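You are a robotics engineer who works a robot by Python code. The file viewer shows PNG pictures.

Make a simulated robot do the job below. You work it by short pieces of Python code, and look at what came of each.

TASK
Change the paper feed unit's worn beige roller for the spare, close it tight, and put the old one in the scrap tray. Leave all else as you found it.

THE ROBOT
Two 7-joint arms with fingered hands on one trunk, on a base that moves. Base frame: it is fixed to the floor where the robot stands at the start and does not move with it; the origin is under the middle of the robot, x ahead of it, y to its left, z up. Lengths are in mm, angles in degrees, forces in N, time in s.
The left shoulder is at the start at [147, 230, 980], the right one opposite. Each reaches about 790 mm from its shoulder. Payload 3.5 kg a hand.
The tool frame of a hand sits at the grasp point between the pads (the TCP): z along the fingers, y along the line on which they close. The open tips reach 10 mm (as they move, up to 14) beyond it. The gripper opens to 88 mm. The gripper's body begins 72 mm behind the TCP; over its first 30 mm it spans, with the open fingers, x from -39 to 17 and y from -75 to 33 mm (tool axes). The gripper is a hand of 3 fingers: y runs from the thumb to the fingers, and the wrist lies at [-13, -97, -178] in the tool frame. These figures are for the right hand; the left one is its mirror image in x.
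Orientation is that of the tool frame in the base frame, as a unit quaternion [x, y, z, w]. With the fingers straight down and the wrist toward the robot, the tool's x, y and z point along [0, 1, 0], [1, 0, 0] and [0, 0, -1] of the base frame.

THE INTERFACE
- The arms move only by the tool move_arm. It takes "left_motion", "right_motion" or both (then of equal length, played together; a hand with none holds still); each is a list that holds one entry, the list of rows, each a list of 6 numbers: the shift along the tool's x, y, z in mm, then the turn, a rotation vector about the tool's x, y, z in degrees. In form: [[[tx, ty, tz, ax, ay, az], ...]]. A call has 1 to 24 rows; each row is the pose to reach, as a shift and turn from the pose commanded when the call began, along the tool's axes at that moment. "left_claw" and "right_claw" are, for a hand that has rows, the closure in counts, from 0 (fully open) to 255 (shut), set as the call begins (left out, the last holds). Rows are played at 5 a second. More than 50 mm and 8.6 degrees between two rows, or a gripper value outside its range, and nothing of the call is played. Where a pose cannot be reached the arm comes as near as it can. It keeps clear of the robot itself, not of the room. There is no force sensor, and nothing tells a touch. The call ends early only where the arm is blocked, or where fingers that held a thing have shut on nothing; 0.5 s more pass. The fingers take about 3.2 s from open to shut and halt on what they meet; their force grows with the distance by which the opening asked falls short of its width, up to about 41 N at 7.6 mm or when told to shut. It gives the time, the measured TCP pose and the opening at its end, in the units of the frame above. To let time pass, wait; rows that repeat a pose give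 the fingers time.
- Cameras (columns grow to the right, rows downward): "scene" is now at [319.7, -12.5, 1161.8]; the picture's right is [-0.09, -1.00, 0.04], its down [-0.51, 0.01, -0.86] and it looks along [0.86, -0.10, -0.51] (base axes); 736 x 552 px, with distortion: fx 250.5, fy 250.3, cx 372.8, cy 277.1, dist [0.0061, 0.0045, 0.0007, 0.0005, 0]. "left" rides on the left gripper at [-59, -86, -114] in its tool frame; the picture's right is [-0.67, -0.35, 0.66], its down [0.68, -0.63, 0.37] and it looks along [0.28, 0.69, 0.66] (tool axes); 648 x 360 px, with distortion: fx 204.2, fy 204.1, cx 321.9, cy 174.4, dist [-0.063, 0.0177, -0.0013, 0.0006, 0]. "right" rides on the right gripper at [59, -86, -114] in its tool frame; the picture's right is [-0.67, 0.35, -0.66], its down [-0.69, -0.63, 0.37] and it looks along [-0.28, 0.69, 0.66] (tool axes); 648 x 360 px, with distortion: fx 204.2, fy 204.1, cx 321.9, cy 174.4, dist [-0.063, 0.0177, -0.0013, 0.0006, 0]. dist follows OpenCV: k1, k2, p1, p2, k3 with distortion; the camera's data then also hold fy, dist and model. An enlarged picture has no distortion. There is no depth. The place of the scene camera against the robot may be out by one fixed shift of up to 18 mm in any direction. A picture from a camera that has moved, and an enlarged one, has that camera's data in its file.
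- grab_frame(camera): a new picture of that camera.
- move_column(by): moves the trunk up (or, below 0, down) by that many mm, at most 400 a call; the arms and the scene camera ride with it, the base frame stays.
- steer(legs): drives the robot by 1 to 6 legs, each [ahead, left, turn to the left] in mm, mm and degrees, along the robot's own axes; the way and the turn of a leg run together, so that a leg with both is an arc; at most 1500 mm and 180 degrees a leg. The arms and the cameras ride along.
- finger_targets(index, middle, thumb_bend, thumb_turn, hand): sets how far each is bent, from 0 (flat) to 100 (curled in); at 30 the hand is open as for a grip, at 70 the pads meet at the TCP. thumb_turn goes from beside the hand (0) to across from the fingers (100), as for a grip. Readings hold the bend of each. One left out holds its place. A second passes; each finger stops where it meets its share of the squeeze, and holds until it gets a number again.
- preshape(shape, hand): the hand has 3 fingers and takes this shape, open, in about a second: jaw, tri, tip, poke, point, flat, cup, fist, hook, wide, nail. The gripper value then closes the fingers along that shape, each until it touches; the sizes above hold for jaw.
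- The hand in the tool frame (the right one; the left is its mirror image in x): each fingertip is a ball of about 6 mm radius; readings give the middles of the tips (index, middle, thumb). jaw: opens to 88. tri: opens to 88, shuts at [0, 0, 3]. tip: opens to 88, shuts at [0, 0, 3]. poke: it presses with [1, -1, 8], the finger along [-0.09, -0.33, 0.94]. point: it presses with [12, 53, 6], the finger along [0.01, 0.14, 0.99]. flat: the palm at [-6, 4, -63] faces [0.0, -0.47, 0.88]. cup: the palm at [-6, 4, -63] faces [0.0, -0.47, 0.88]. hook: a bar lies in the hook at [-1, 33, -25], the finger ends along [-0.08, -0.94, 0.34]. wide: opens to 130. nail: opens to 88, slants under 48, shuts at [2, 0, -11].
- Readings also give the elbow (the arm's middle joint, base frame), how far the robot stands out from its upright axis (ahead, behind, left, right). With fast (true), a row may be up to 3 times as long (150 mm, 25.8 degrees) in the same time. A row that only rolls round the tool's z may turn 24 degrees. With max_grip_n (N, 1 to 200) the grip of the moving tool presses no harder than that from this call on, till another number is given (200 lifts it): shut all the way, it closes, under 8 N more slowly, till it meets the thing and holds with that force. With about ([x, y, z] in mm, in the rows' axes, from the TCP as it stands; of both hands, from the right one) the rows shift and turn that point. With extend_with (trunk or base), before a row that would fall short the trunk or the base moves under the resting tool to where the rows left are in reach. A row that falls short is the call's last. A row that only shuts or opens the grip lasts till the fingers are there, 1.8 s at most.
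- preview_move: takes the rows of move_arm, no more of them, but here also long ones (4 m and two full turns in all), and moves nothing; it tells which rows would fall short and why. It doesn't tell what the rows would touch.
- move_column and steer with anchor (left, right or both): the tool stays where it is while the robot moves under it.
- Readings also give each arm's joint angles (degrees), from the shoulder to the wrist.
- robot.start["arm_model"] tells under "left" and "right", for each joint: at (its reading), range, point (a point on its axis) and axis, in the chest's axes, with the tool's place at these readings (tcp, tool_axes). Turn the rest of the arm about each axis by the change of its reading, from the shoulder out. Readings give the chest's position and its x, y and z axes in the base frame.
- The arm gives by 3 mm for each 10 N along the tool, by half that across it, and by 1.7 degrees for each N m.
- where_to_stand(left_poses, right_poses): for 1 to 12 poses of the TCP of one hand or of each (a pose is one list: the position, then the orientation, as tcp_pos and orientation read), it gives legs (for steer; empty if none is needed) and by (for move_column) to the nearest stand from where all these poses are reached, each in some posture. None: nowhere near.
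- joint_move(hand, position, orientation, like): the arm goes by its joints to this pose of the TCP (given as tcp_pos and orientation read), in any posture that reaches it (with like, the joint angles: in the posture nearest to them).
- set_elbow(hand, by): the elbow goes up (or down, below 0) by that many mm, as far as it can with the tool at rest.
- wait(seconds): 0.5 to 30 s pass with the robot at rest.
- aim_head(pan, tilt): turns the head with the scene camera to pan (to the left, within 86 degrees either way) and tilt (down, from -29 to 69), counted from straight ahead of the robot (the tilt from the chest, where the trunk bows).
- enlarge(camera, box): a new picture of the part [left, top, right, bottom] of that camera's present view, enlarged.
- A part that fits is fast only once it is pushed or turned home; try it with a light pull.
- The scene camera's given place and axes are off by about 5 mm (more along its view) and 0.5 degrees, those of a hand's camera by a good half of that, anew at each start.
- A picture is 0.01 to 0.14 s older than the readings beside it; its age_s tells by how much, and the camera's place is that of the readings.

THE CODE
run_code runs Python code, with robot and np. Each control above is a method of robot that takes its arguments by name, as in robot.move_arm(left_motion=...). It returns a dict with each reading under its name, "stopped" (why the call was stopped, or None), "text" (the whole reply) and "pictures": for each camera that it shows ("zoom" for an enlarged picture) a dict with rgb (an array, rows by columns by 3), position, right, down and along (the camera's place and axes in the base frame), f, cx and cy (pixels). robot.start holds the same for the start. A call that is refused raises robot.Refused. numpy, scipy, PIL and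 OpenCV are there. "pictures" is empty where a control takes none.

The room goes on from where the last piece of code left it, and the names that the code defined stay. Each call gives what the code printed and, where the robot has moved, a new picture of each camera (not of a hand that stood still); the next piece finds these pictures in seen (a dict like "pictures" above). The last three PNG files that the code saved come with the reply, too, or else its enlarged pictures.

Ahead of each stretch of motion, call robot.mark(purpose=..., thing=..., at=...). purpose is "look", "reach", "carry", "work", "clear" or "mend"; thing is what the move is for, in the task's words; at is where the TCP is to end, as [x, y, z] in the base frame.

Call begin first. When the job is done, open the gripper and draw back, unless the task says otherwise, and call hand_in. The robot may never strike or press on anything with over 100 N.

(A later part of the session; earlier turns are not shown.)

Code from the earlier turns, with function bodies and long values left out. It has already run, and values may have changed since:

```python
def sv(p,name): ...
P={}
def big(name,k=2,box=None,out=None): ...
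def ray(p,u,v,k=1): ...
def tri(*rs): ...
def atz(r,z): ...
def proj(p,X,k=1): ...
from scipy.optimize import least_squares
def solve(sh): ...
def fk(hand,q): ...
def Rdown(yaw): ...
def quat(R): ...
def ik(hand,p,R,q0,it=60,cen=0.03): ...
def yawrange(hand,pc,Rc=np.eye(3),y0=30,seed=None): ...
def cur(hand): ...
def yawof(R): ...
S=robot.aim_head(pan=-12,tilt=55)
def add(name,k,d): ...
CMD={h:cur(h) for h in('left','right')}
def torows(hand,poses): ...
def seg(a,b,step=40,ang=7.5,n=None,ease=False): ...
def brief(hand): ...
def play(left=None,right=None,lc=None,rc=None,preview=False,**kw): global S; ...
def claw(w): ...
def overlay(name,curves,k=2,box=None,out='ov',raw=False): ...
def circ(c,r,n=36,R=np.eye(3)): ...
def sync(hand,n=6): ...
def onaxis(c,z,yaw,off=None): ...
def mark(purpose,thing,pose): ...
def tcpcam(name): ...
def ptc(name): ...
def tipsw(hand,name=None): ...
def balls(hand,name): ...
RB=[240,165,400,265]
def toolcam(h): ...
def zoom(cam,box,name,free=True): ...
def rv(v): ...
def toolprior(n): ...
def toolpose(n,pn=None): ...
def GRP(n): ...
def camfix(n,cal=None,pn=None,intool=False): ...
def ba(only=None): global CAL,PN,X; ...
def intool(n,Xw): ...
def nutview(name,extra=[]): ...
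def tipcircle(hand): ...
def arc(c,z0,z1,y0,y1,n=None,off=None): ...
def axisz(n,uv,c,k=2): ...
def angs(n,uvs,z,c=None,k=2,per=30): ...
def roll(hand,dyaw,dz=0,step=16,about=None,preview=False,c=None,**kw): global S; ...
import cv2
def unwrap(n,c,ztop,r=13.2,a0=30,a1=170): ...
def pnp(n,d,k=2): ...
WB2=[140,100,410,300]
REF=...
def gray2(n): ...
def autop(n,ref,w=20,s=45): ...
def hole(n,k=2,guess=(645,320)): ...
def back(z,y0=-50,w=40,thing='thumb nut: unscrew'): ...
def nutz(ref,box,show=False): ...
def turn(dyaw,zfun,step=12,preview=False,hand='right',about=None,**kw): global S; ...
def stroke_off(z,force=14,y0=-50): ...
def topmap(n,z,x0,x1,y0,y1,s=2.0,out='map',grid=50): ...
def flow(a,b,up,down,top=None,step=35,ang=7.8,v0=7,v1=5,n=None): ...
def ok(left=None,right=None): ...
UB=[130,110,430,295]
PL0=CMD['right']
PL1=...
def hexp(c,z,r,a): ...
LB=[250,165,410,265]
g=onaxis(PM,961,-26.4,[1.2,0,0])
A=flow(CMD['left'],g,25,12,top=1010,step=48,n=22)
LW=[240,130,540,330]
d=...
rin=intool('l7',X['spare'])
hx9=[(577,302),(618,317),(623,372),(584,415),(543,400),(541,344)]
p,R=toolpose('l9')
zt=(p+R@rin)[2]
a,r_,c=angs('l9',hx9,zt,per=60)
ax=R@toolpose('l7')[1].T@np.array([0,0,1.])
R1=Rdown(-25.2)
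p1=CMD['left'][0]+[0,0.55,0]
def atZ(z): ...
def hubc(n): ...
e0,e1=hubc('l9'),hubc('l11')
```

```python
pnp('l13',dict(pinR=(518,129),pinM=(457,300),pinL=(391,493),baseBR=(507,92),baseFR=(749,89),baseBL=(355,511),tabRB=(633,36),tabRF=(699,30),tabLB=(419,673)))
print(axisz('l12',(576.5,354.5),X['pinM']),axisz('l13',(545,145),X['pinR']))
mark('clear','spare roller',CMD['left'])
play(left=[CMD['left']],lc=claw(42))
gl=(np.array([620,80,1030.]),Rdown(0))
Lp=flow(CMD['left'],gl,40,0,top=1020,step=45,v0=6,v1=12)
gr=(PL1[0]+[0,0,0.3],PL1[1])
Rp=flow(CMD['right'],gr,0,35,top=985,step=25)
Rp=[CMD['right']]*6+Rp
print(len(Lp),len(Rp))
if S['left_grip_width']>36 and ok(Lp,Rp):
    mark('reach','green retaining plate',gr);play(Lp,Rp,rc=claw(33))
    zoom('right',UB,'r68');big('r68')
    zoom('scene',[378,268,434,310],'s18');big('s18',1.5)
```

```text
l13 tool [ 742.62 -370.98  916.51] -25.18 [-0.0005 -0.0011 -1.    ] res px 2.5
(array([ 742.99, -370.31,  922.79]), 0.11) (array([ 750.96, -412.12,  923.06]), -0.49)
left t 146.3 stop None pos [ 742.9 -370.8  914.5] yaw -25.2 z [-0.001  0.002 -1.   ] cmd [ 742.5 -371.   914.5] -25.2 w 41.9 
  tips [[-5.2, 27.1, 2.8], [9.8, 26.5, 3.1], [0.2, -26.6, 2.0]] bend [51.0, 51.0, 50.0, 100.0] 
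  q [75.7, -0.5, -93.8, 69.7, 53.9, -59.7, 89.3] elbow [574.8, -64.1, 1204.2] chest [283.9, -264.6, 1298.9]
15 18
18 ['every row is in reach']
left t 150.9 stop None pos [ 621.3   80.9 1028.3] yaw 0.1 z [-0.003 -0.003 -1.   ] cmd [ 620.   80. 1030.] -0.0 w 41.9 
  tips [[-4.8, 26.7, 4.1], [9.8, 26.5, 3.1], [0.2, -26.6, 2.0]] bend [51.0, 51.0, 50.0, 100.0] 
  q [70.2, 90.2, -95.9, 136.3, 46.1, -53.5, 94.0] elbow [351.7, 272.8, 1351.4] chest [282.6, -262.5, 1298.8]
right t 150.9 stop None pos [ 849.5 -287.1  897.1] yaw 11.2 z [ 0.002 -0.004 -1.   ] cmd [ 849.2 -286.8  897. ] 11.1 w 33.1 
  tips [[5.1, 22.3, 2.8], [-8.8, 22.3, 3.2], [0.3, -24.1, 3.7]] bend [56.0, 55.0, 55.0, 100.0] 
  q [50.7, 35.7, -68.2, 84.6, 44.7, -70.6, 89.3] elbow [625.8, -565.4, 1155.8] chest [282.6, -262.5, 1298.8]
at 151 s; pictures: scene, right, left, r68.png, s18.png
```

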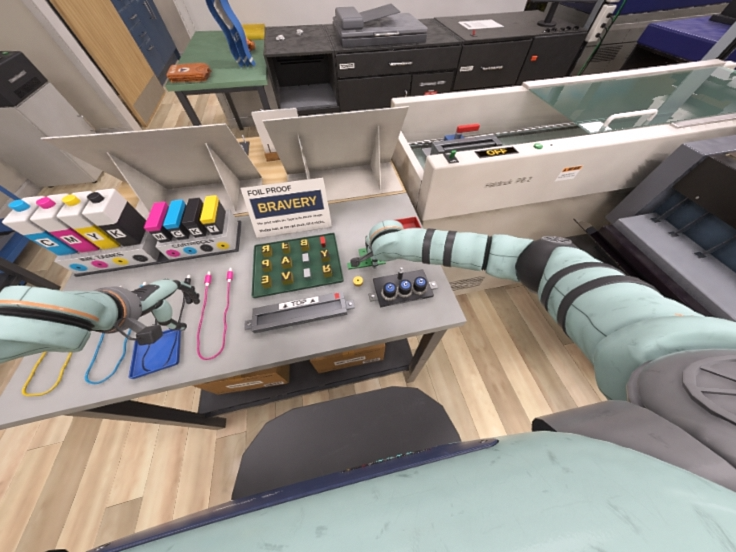

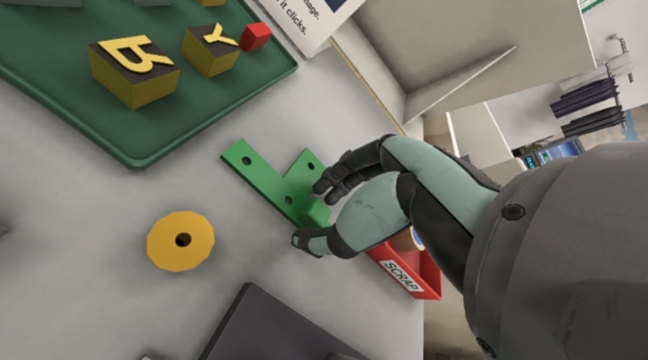

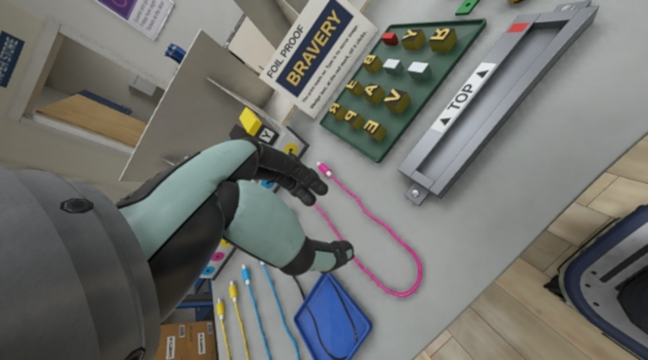

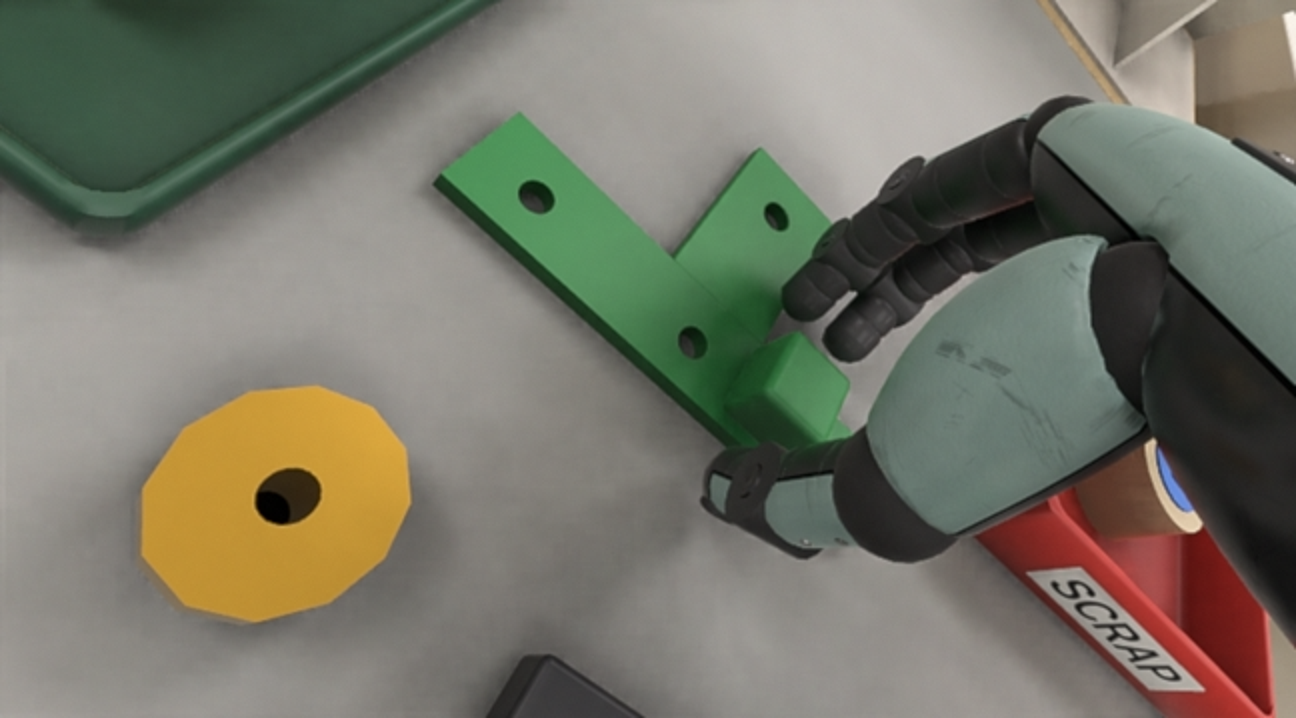

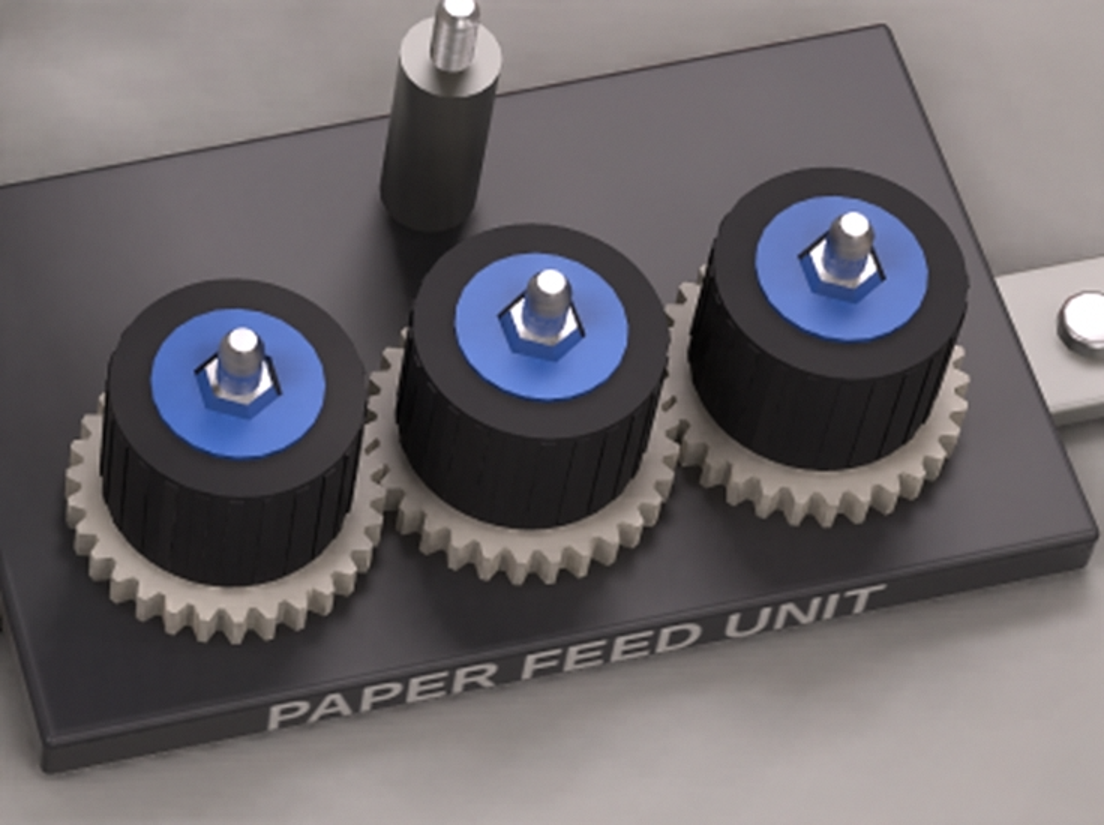

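```python
mark('reach','green retaining plate',CMD['right'])
play(right=[CMD['right']]*4,rc=255,max_grip_n=16)
zoom('right',UB,'r69',free=False);big('r69')
g=(np.r_[PL0[0][:2],956],PL0[1])
A=flow(CMD['right'],g,50,5,top=972,v1=4)
print(np.array([a[0] for a in A]).round(0))
if 8<S['right_grip_width']<20 and ok(right=A):
    mark('carry','green retaining plate',g);play(right=A)
    zoom('right',UB,'r70');big('r70')
    zoom('scene',[335,235,440,314],'s19');big('s19',1.5)
```

```text
right t 152.9 stop None pos [ 849.5 -287.   897.1] yaw 11.2 z [ 0.002 -0.004 -1.   ] cmd [ 849.2 -286.8  897. ] 11.1 w 15.1 
  tips [[5.9, 12.8, 3.0], [-8.5, 14.4, 3.4], [0.7, -11.9, 2.6]] bend [64.0, 64.0, 64.0, 100.0] 
  q [50.7, 35.7, -68.2, 84.6, 44.7, -70.6, 89.3] elbow [625.8, -565.4, 1155.8] chest [282.7, -262.5, 1298.8]
[[ 849. -287.  906.]
 [ 849. -287.  923.]
 [ 848. -288.  951.]
 [ 827. -309.  963.]
 [ 804. -332.  967.]
 [ 781. -355.  968.]
 [ 763. -373.  967.]
 [ 752. -384.  965.]
 [ 747. -389.  961.]
 [ 747. -389.  956.]]
10 ['every row is in reach']
right t 155.9 stop None pos [ 747.7 -388.9  955.8] yaw 11.2 z [ 0.002 -0.004 -1.   ] cmd [ 747.2 -388.8  956. ] 11.1 w 15.0 
  tips [[5.9, 12.8, 3.0], [-8.5, 14.4, 3.4], [0.7, -11.9, 2.6]] bend [64.0, 64.0, 64.0, 100.0] 
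  q [41.2, 61.7, -65.5, 122.7, 47.2, -81.7, 101.2] elbow [575.9, -692.6, 1196.8] chest [282.8, -262.9, 1298.2]
at 156 s; pictures: scene, right, r69.png, r70.png, s19.png
```

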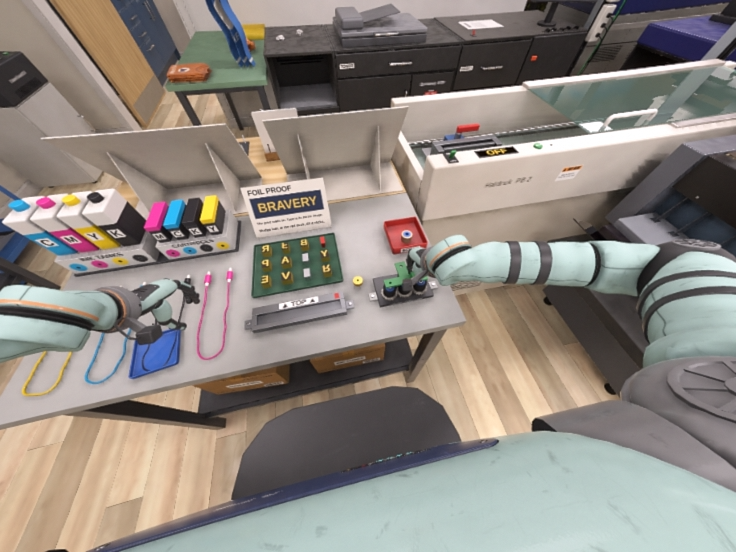

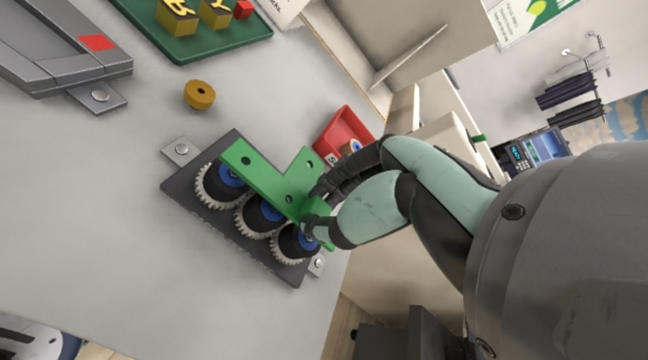

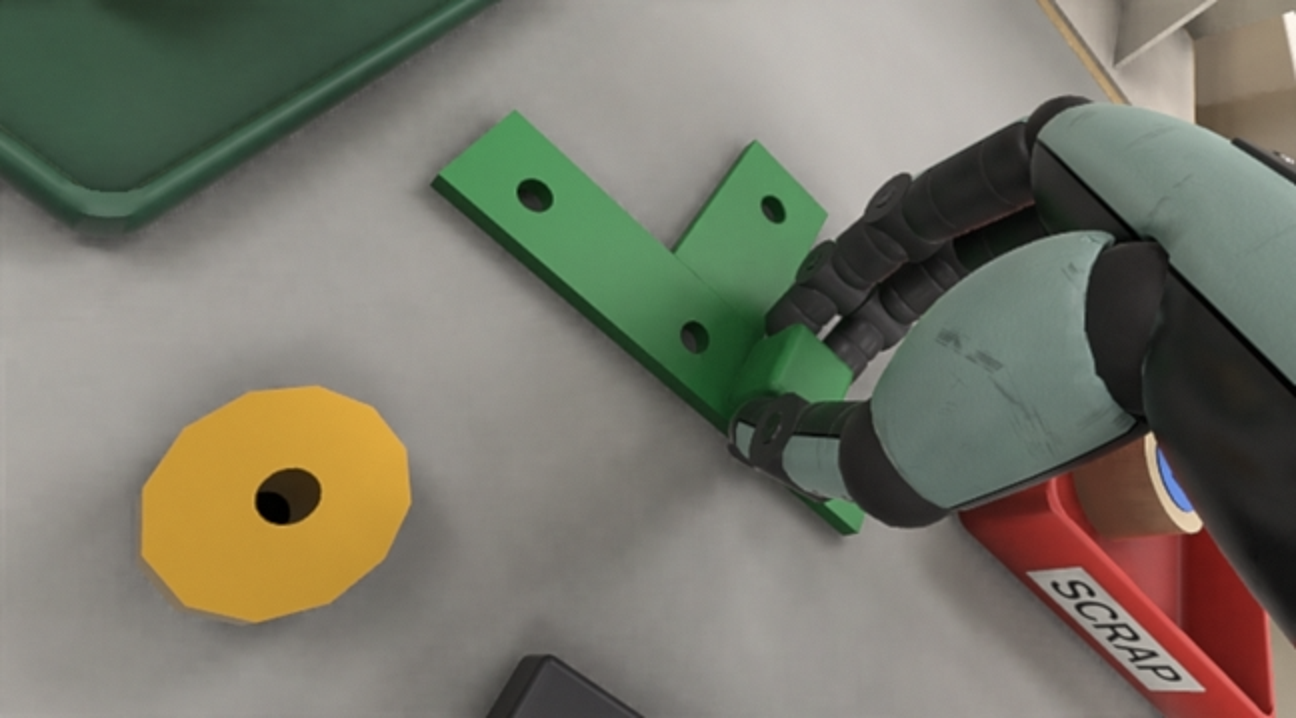

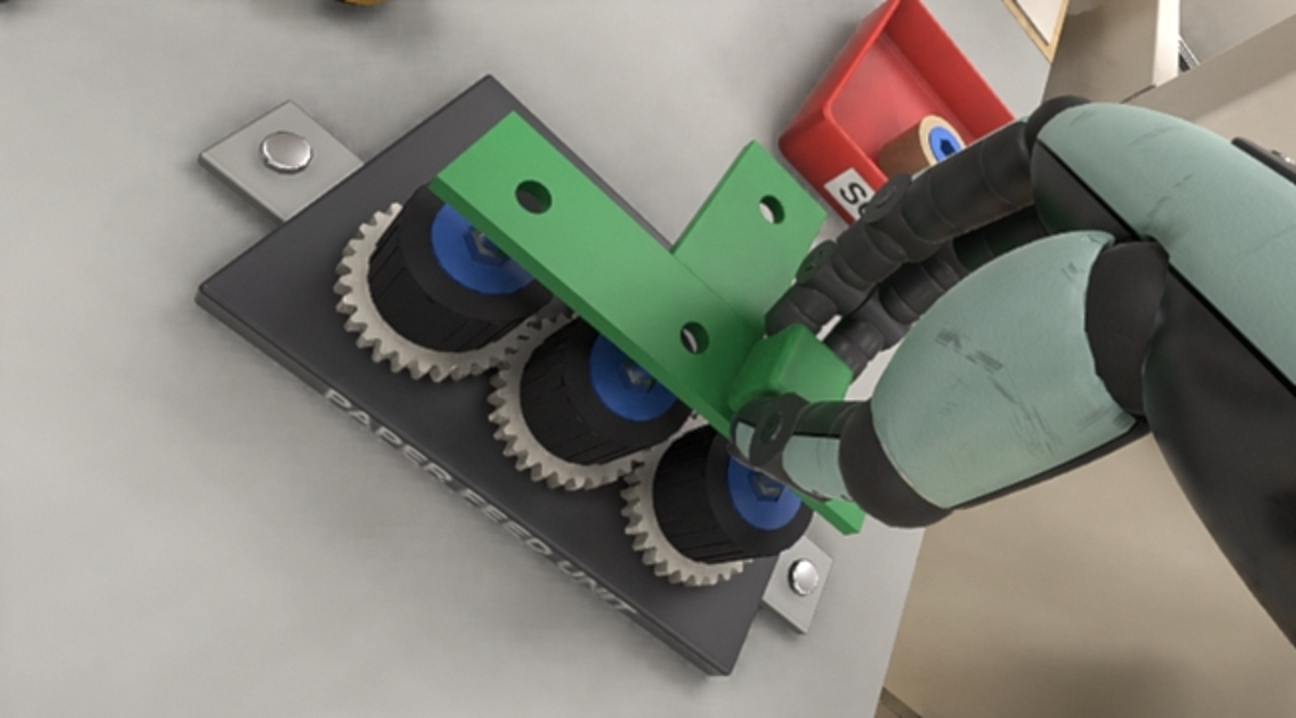

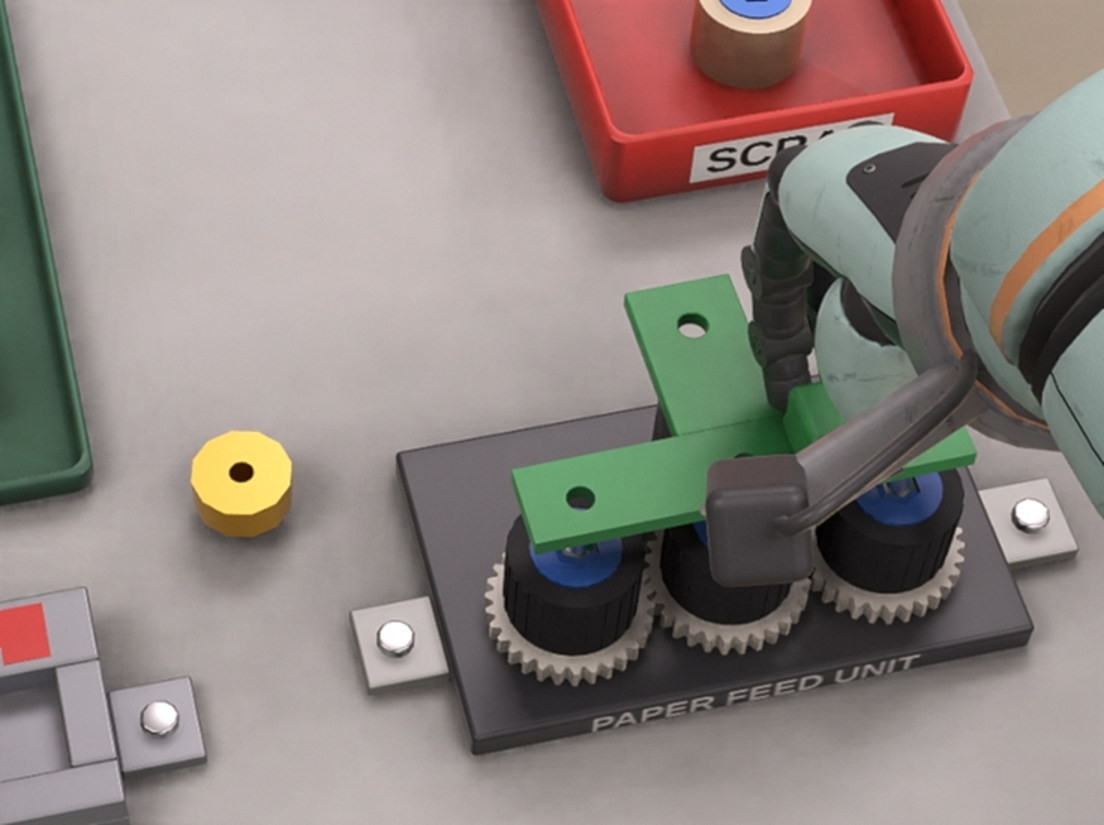

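```python
add('r70',2,dict(baseBL=(490,75),baseFL=(199,287),baseFR=(728,673),tabLB=(291,100),tabLF=(201,155),tabRF=(807,631)))
add('s19',1.5,dict(nutT=(241,472),baseBL=(397,453),baseFR=(1032,627),baseFL=(473,740),tabLB=(349,609),tabRB=(1047,479),tabRF=(1077,548),tabLF=(368,689)))
import io,contextlib
with contextlib.redirect_stdout(io.StringIO()): ba([])
ZP=np.mean([X[k][2] for k in('plFL','plBL','plFR','plBR')]);print(ZP)
MOD={k:np.r_[X[k][:2],ZP] for k in('plFL','plBL','plFR','plstemL','plstemR','pinL','pinM','stud')}
def fitplate(ob):
    c0=MOD['pinM']
    def f(x): return np.concatenate([(proj(camfix(n),rv(x[3:])@(MOD[q]-c0)+c0+x[:3],k)-uv)/k*(1 if q[:2]!='pl' else .6) for n,k,d in ob for q,uv in d.items()])
    r=least_squares(f,np.array([0,0,15,0,0,0.]));print('plate',r.x.round(2),'res',np.abs(r.fun).max().round(2),r.fun.std().round(2));return r.x
x=fitplate([('r70',2,dict(pinL=(533.5,196.5),pinM=(694.5,337.5),stud=(772,209),plBL=(513,111),plFL=(436,177),plstemL=(754,139),plstemR=(827,214),plFR=(858,532))),
 ('s19',1.5,dict(pinL=(580.5,498),stud=(692.5,325),plBL=(513,468),plFL=(534,544),plstemL=(625,295),plstemR=(728,274),plFR=(977,454)))])
print(toolpose('r70')[0],toolpose('r70')[0]-CMD['right'][0])
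def corrected(x):
    c0=MOD['pinM'];p,R=CMD['right'];Ri=rv(x[3:]).T
    return (Ri@(p-c0-x[:3])+c0,Ri@R)
G=corrected(x);print(G[0],yawof(G[1]),G[1][:,2])
```

```text
929.0654099389187
plate [-0.06  0.22 17.   -0.15  0.89  0.93] res 0.73 0.28
[ 747.61421573 -389.35697404  956.02555886] [ 0.43385067 -0.59853772  0.02555886]
[ 746.78097986 -389.07294272  939.01414712] 10.210493158548719 [ 0.01560887  0.00244863 -0.99987518]
at 156 s; pictures: none, as the robot has not moved
```

```python
A=[(G[0]+[0,0,z],G[1]) for z in(14.5,12.5,10.5,8.5,6.5,4.5,2.5,0.5,-1.2)]
mark('carry','green retaining plate onto its pins',A[-1])
play(right=A)
zoom('right',UB,'r71',free=False);big('r71')
zoom('scene',[355,245,450,316],'s20');big('s20',1.5)
```

```text
right t 158.0 stop None pos [ 746.  -387.5  939.5] yaw 10.5 z [ 0.016  0.    -1.   ] cmd [ 746.8 -389.1  937.8] 10.2 w 12.6 
  tips [[5.9, 12.8, 3.0], [-9.5, 13.4, 3.1], [1.5, -12.5, 2.7]] bend [64.0, 64.0, 65.0, 100.0] 
  q [39.1, 60.0, -66.1, 121.1, 43.0, -80.8, 102.2] elbow [570.8, -687.5, 1185.1] chest [282.4, -263.1, 1298.3]
at 158 s; pictures: scene, right, r71.png, s20.png
```

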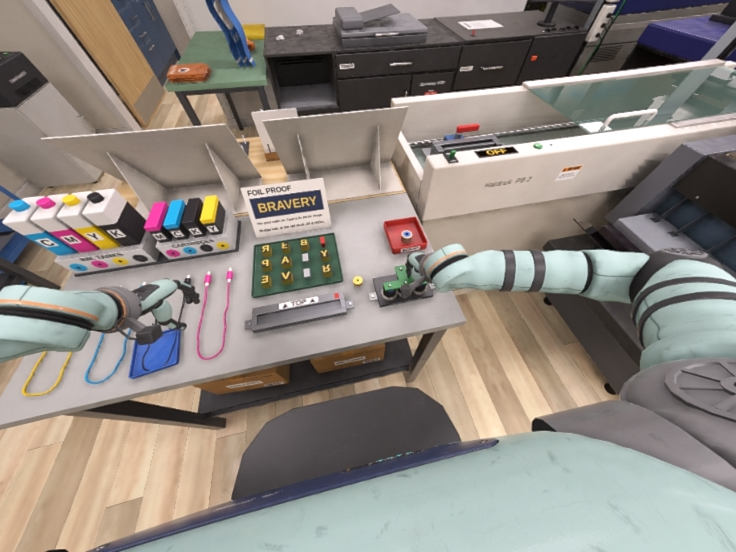

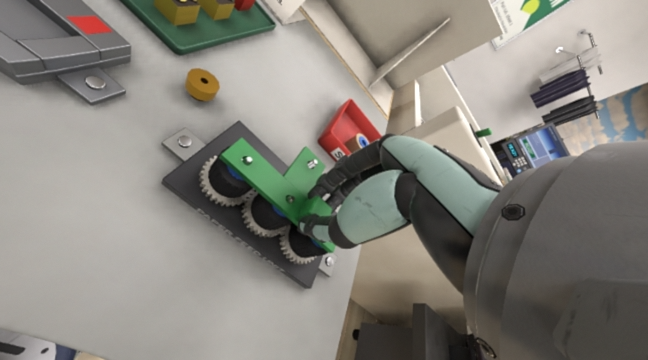

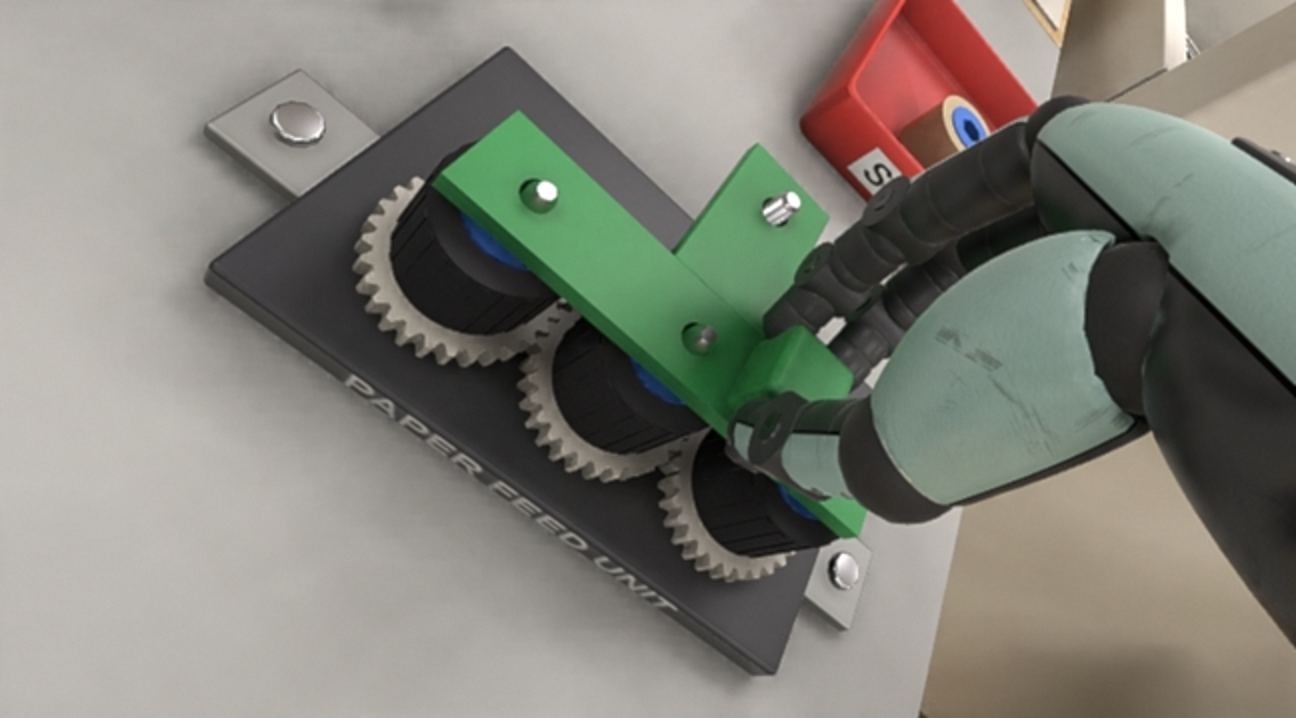

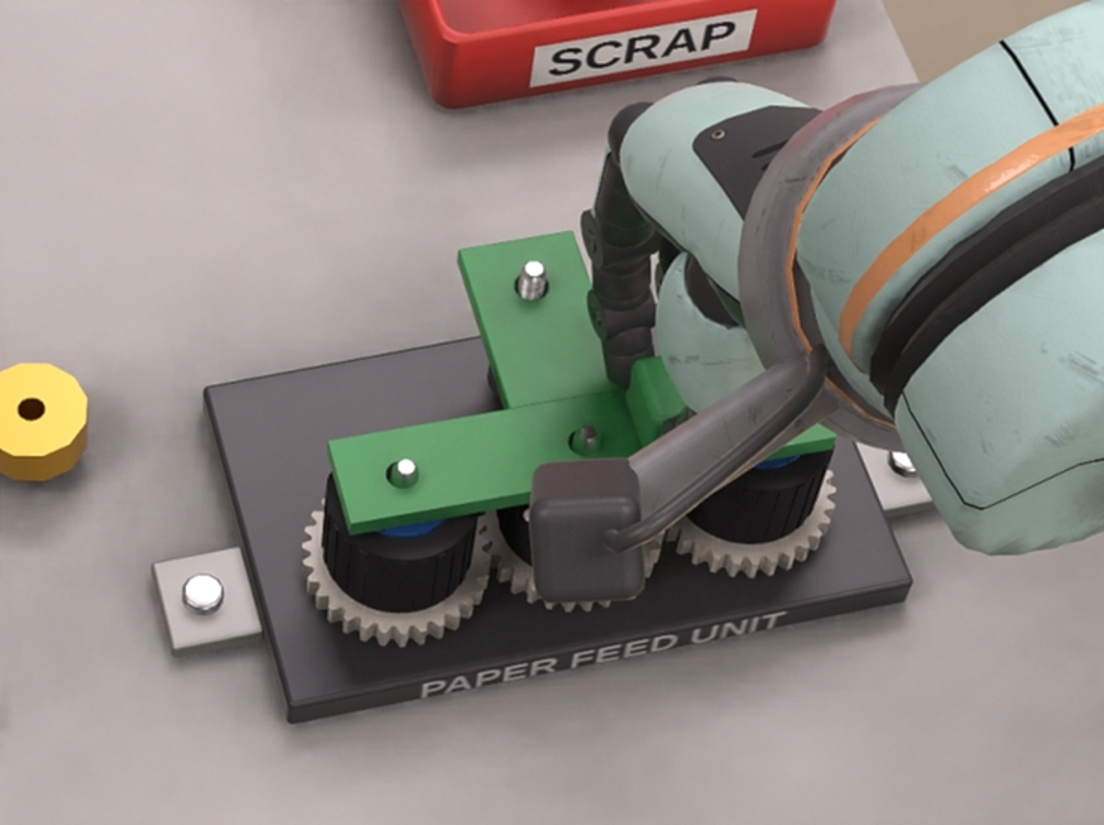

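```python
add('r71',2,dict(pinL=(547,190),pinM=(709,338),stud=(793,200),baseBL=(507,47),baseFL=(209,264),baseFR=(777,672),tabLB=(301,69),tabLF=(206,125),tabRF=(849,628)))
add('s20',1.5,dict(nutT=(31,409),stud=(535,269),pinL=(406,466),baseBL=(204,387),baseFR=(912,581),baseFL=(288,708),tabLB=(151,564),tabLF=(172,649)))
with contextlib.redirect_stdout(io.StringIO()): ba([])
x=fitplate([('r71',2,dict(plBL=(518,111),plFL=(440,175),plstemL=(757,142),plstemR=(830,217),plFR=(859,536))),
 ('s20',1.5,dict(plBL=(329,441),plFL=(351,522),plstemL=(458,250),plstemR=(573,231),plFR=(835,431)))])
NT=X['nutT'].copy();print(NT,X['stud'],X['nut'])
if abs(x[2])<1.2:
    mark('clear','green retaining plate',CMD['right'])
    play(right=[CMD['right']],rc=claw(33))
    zoom('right',UB,'r72');big('r72')
    sync('right')
    g=onaxis(NT,NT[2]-3.0,150,[-0.8,0.3,0])
    A=flow(CMD['right'],g,20,40,top=985)
    print(np.array([a[0] for a in A]).round(0))
    if S['right_grip_width']>26 and ok(right=A):
        mark('reach','thumb nut',g);play(right=A,rc=claw(40))
        zoom('right',RB,'r73');big('r73')
        zoom('right',[150,100,420,300],'r74');big('r74')
        zoom('scene',[335,235,440,314],'s21');big('s21',1.5)
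```

```text
plate [ 0.02  0.53  0.25 -0.65  0.55 -0.71] res 1.04 0.46
[ 774.16230335 -244.81431487  900.18144576] [ 786.05603434 -361.98015729  935.95758368] [ 786.41206582 -361.94752728  948.04888409]
right t 159.4 stop None pos [ 747.3 -387.8  937.8] yaw 10.4 z [ 0.016  0.    -1.   ] cmd [ 746.8 -389.1  937.8] 10.2 w 33.0 
  tips [[4.8, 22.3, 3.4], [-9.8, 22.4, 3.1], [0.4, -23.3, 2.8]] bend [55.0, 55.0, 55.0, 100.0] 
  q [39.0, 59.9, -66.2, 121.0, 42.9, -80.8, 102.3] elbow [570.8, -687.5, 1185.1] chest [282.7, -262.8, 1298.2]
right cmd [ 746.9 -388.6  937.5] 10.25 [ 0.0162  0.0022 -0.9999] was [ 746.8 -389.1  937.8] rms 0.48
[[ 747. -389.  947.]
 [ 747. -388.  959.]
 [ 747. -386.  963.]
 [ 748. -382.  967.]
 [ 749. -376.  970.]
 [ 751. -368.  972.]
 [ 752. -359.  974.]
 [ 754. -349.  975.]
 [ 757. -338.  976.]
 [ 759. -326.  976.]
 [ 761. -315.  975.]
 [ 763. -303.  974.]
 [ 765. -292.  972.]
 [ 767. -281.  969.]
 [ 769. -271.  966.]
 [ 771. -262.  961.]
 [ 772. -255.  956.]
 [ 773. -250.  951.]
 [ 774. -247.  944.]
 [ 774. -246.  934.]
 [ 774. -246.  914.]
 [ 774. -246.  903.]
 [ 774. -246.  897.]]
23 ['every row is in reach']
right t 165.1 stop None pos [ 773.9 -245.9  896.3] yaw 150.1 z [ 0.001 -0.002 -1.   ] cmd [ 774.  -245.7  897.2] 150.0 w 38.5 
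  tips [[4.9, 24.9, 2.9], [-8.7, 26.6, 3.4], [-0.4, -26.2, 2.7]] bend [52.0, 52.0, 53.0, 100.0] 
  q [65.5, 17.9, -74.9, 39.3, 143.2, -98.9, -84.6] elbow [652.2, -452.4, 1184.7] chest [283.2, -260.4, 1299.4]
at 165 s; pictures: scene, right, r73.png, r74.png, s21.png
```

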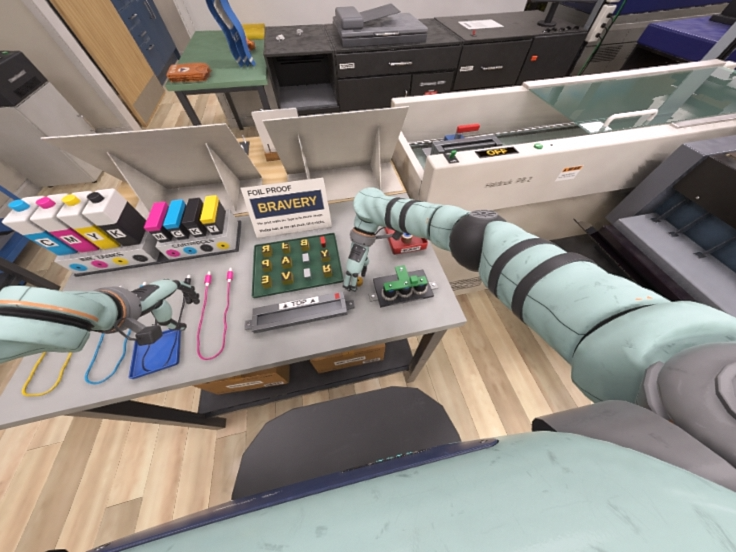

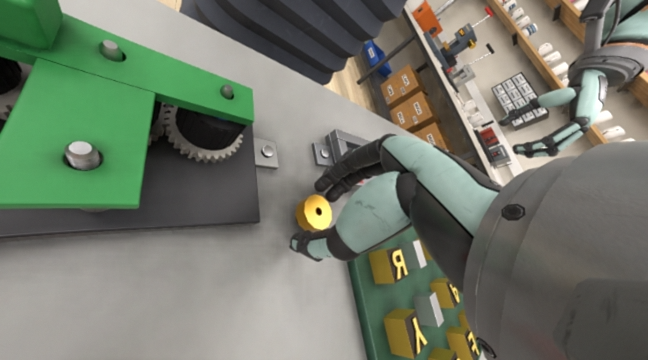

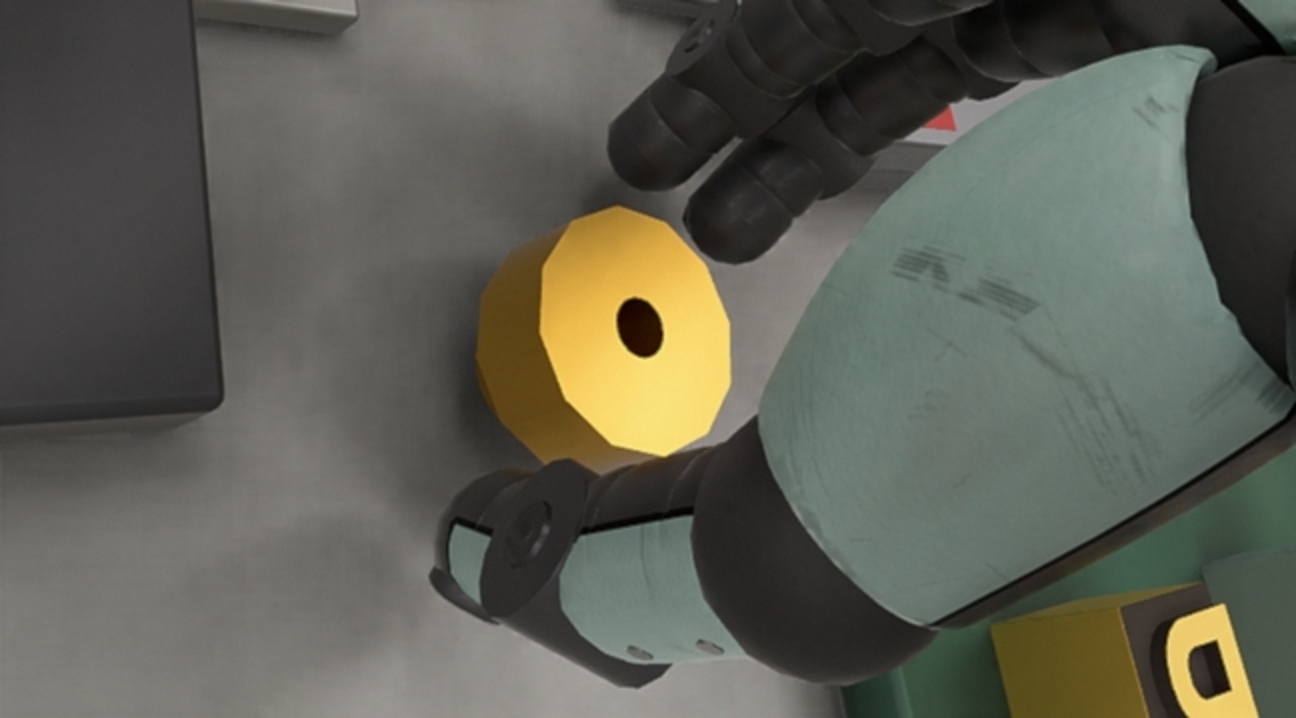

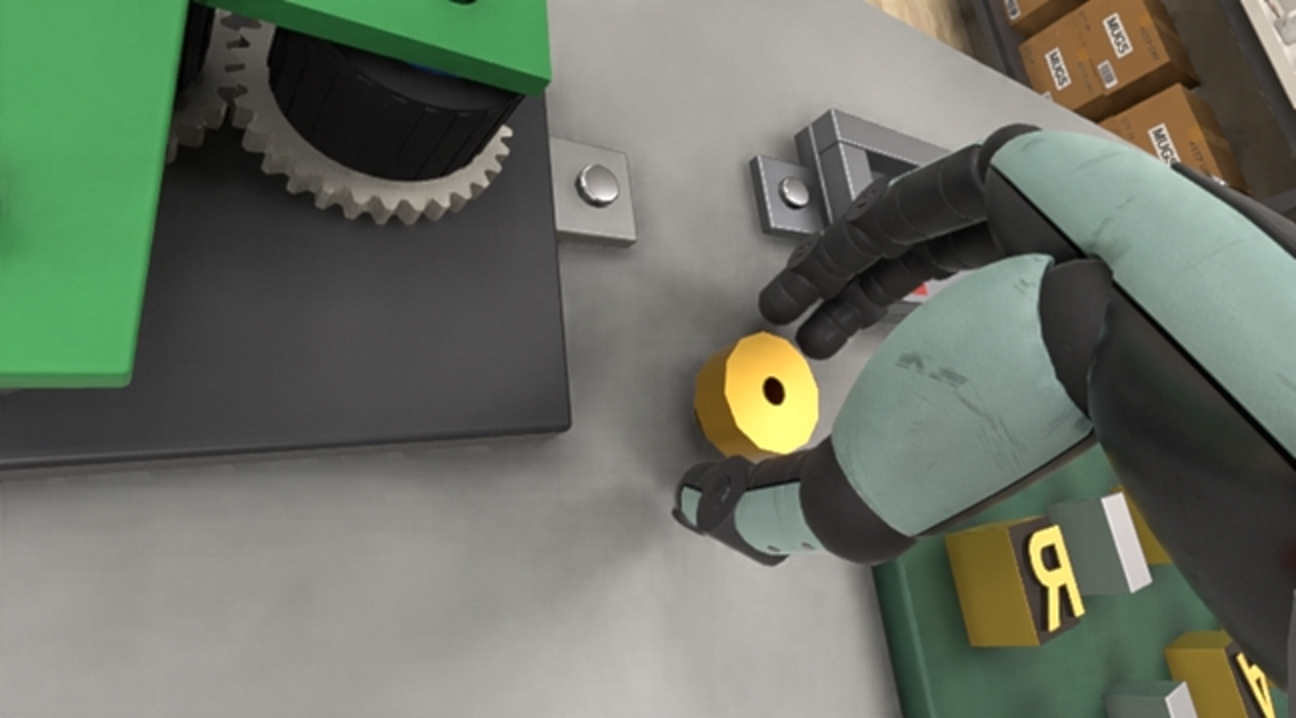

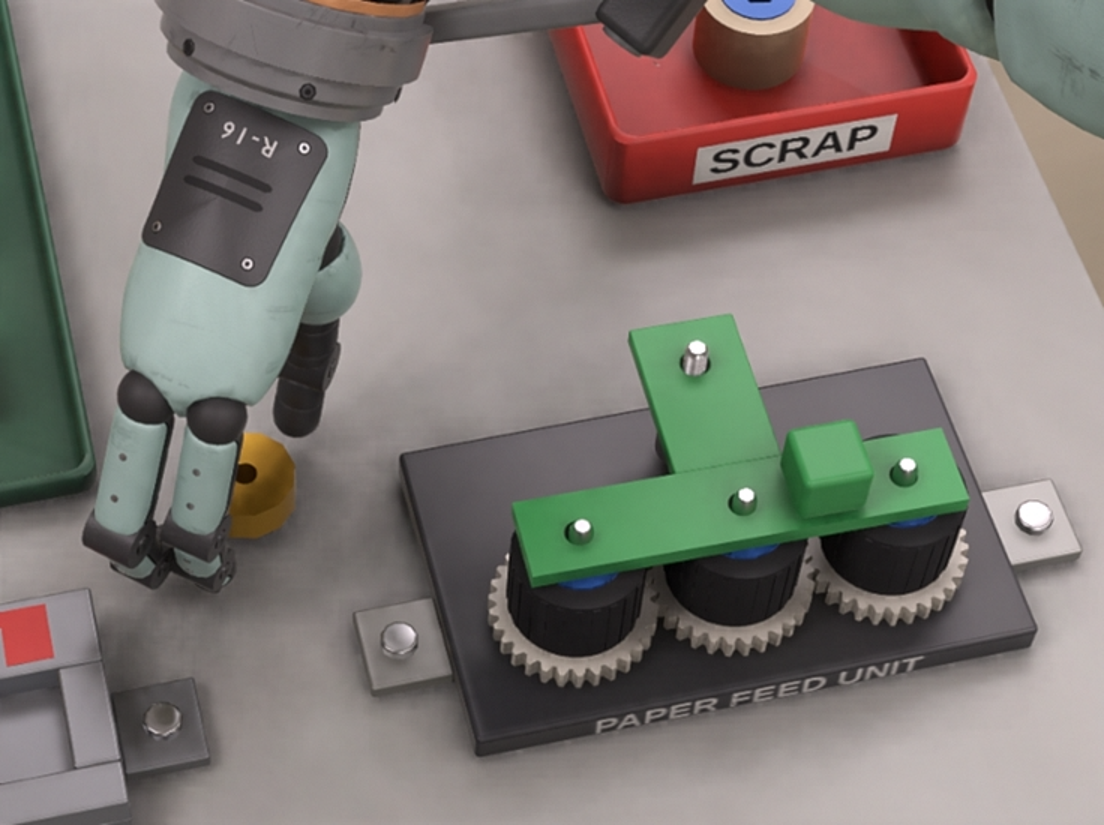

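```python
zoom('right',[20,100,200,215],'r75')
mark('reach','thumb nut',CMD['right'])
play(right=[CMD['right']]*4,rc=255,max_grip_n=11)
NB=[270,180,378,240]
zoom('right',NB,'r76',free=False)
NUT=np.r_[X['nut'][:2],948.]
g=onaxis(NUT,955.5,155,[-1.2,0.3,0])
A=flow(CMD['right'],g,55,5,top=975,v1=4)
print(np.array([a[0] for a in A]).round(0))
if 15<S['right_grip_width']<27 and ok(right=A):
    mark('carry','thumb nut to the stud',g);play(right=A)
    zoom('right',NB,'r77');big('r77')
    zoom('right',WB2,'r78');big('r78')
    zoom('scene',[372,245,428,287],'s22');big('s22',1.5)
```

```text
right t 167.4 stop None pos [ 774.1 -245.8  896.6] yaw 150.1 z [ 0.001 -0.002 -1.   ] cmd [ 774.  -245.7  897.2] 150.0 w 19.1 
  tips [[4.4, 14.9, 3.1], [-9.2, 16.1, 2.8], [1.0, -17.2, 2.5]] bend [62.0, 61.0, 61.0, 100.0] 
  q [65.6, 17.9, -74.8, 39.2, 143.2, -99.0, -84.6] elbow [650.0, -448.3, 1185.2] chest [283.2, -260.5, 1299.4]
[[ 774. -246.  907.]
 [ 774. -246.  925.]
 [ 774. -247.  956.]
 [ 777. -277.  968.]
 [ 781. -311.  970.]
 [ 784. -340.  969.]
 [ 785. -356.  966.]
 [ 786. -363.  961.]
 [ 786. -363.  956.]]
9 ['every row is in reach']
right t 170.3 stop None pos [ 786.8 -361.8  954.2] yaw 155.0 z [-0.004 -0.005 -1.   ] cmd [ 786.2 -363.2  955.5] 155.0 w 20.4 
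  tips [[4.4, 14.9, 3.1], [-9.3, 14.7, 3.2], [0.3, -16.8, 1.9]] bend [62.0, 62.0, 61.0, 100.0] 
  q [63.6, 39.4, -71.0, 60.3, 148.0, -109.9, -81.1] elbow [657.0, -556.8, 1215.6] chest [283.3, -261.8, 1298.5]
at 170 s; pictures: scene, right, r77.png, r78.png, s22.png
```

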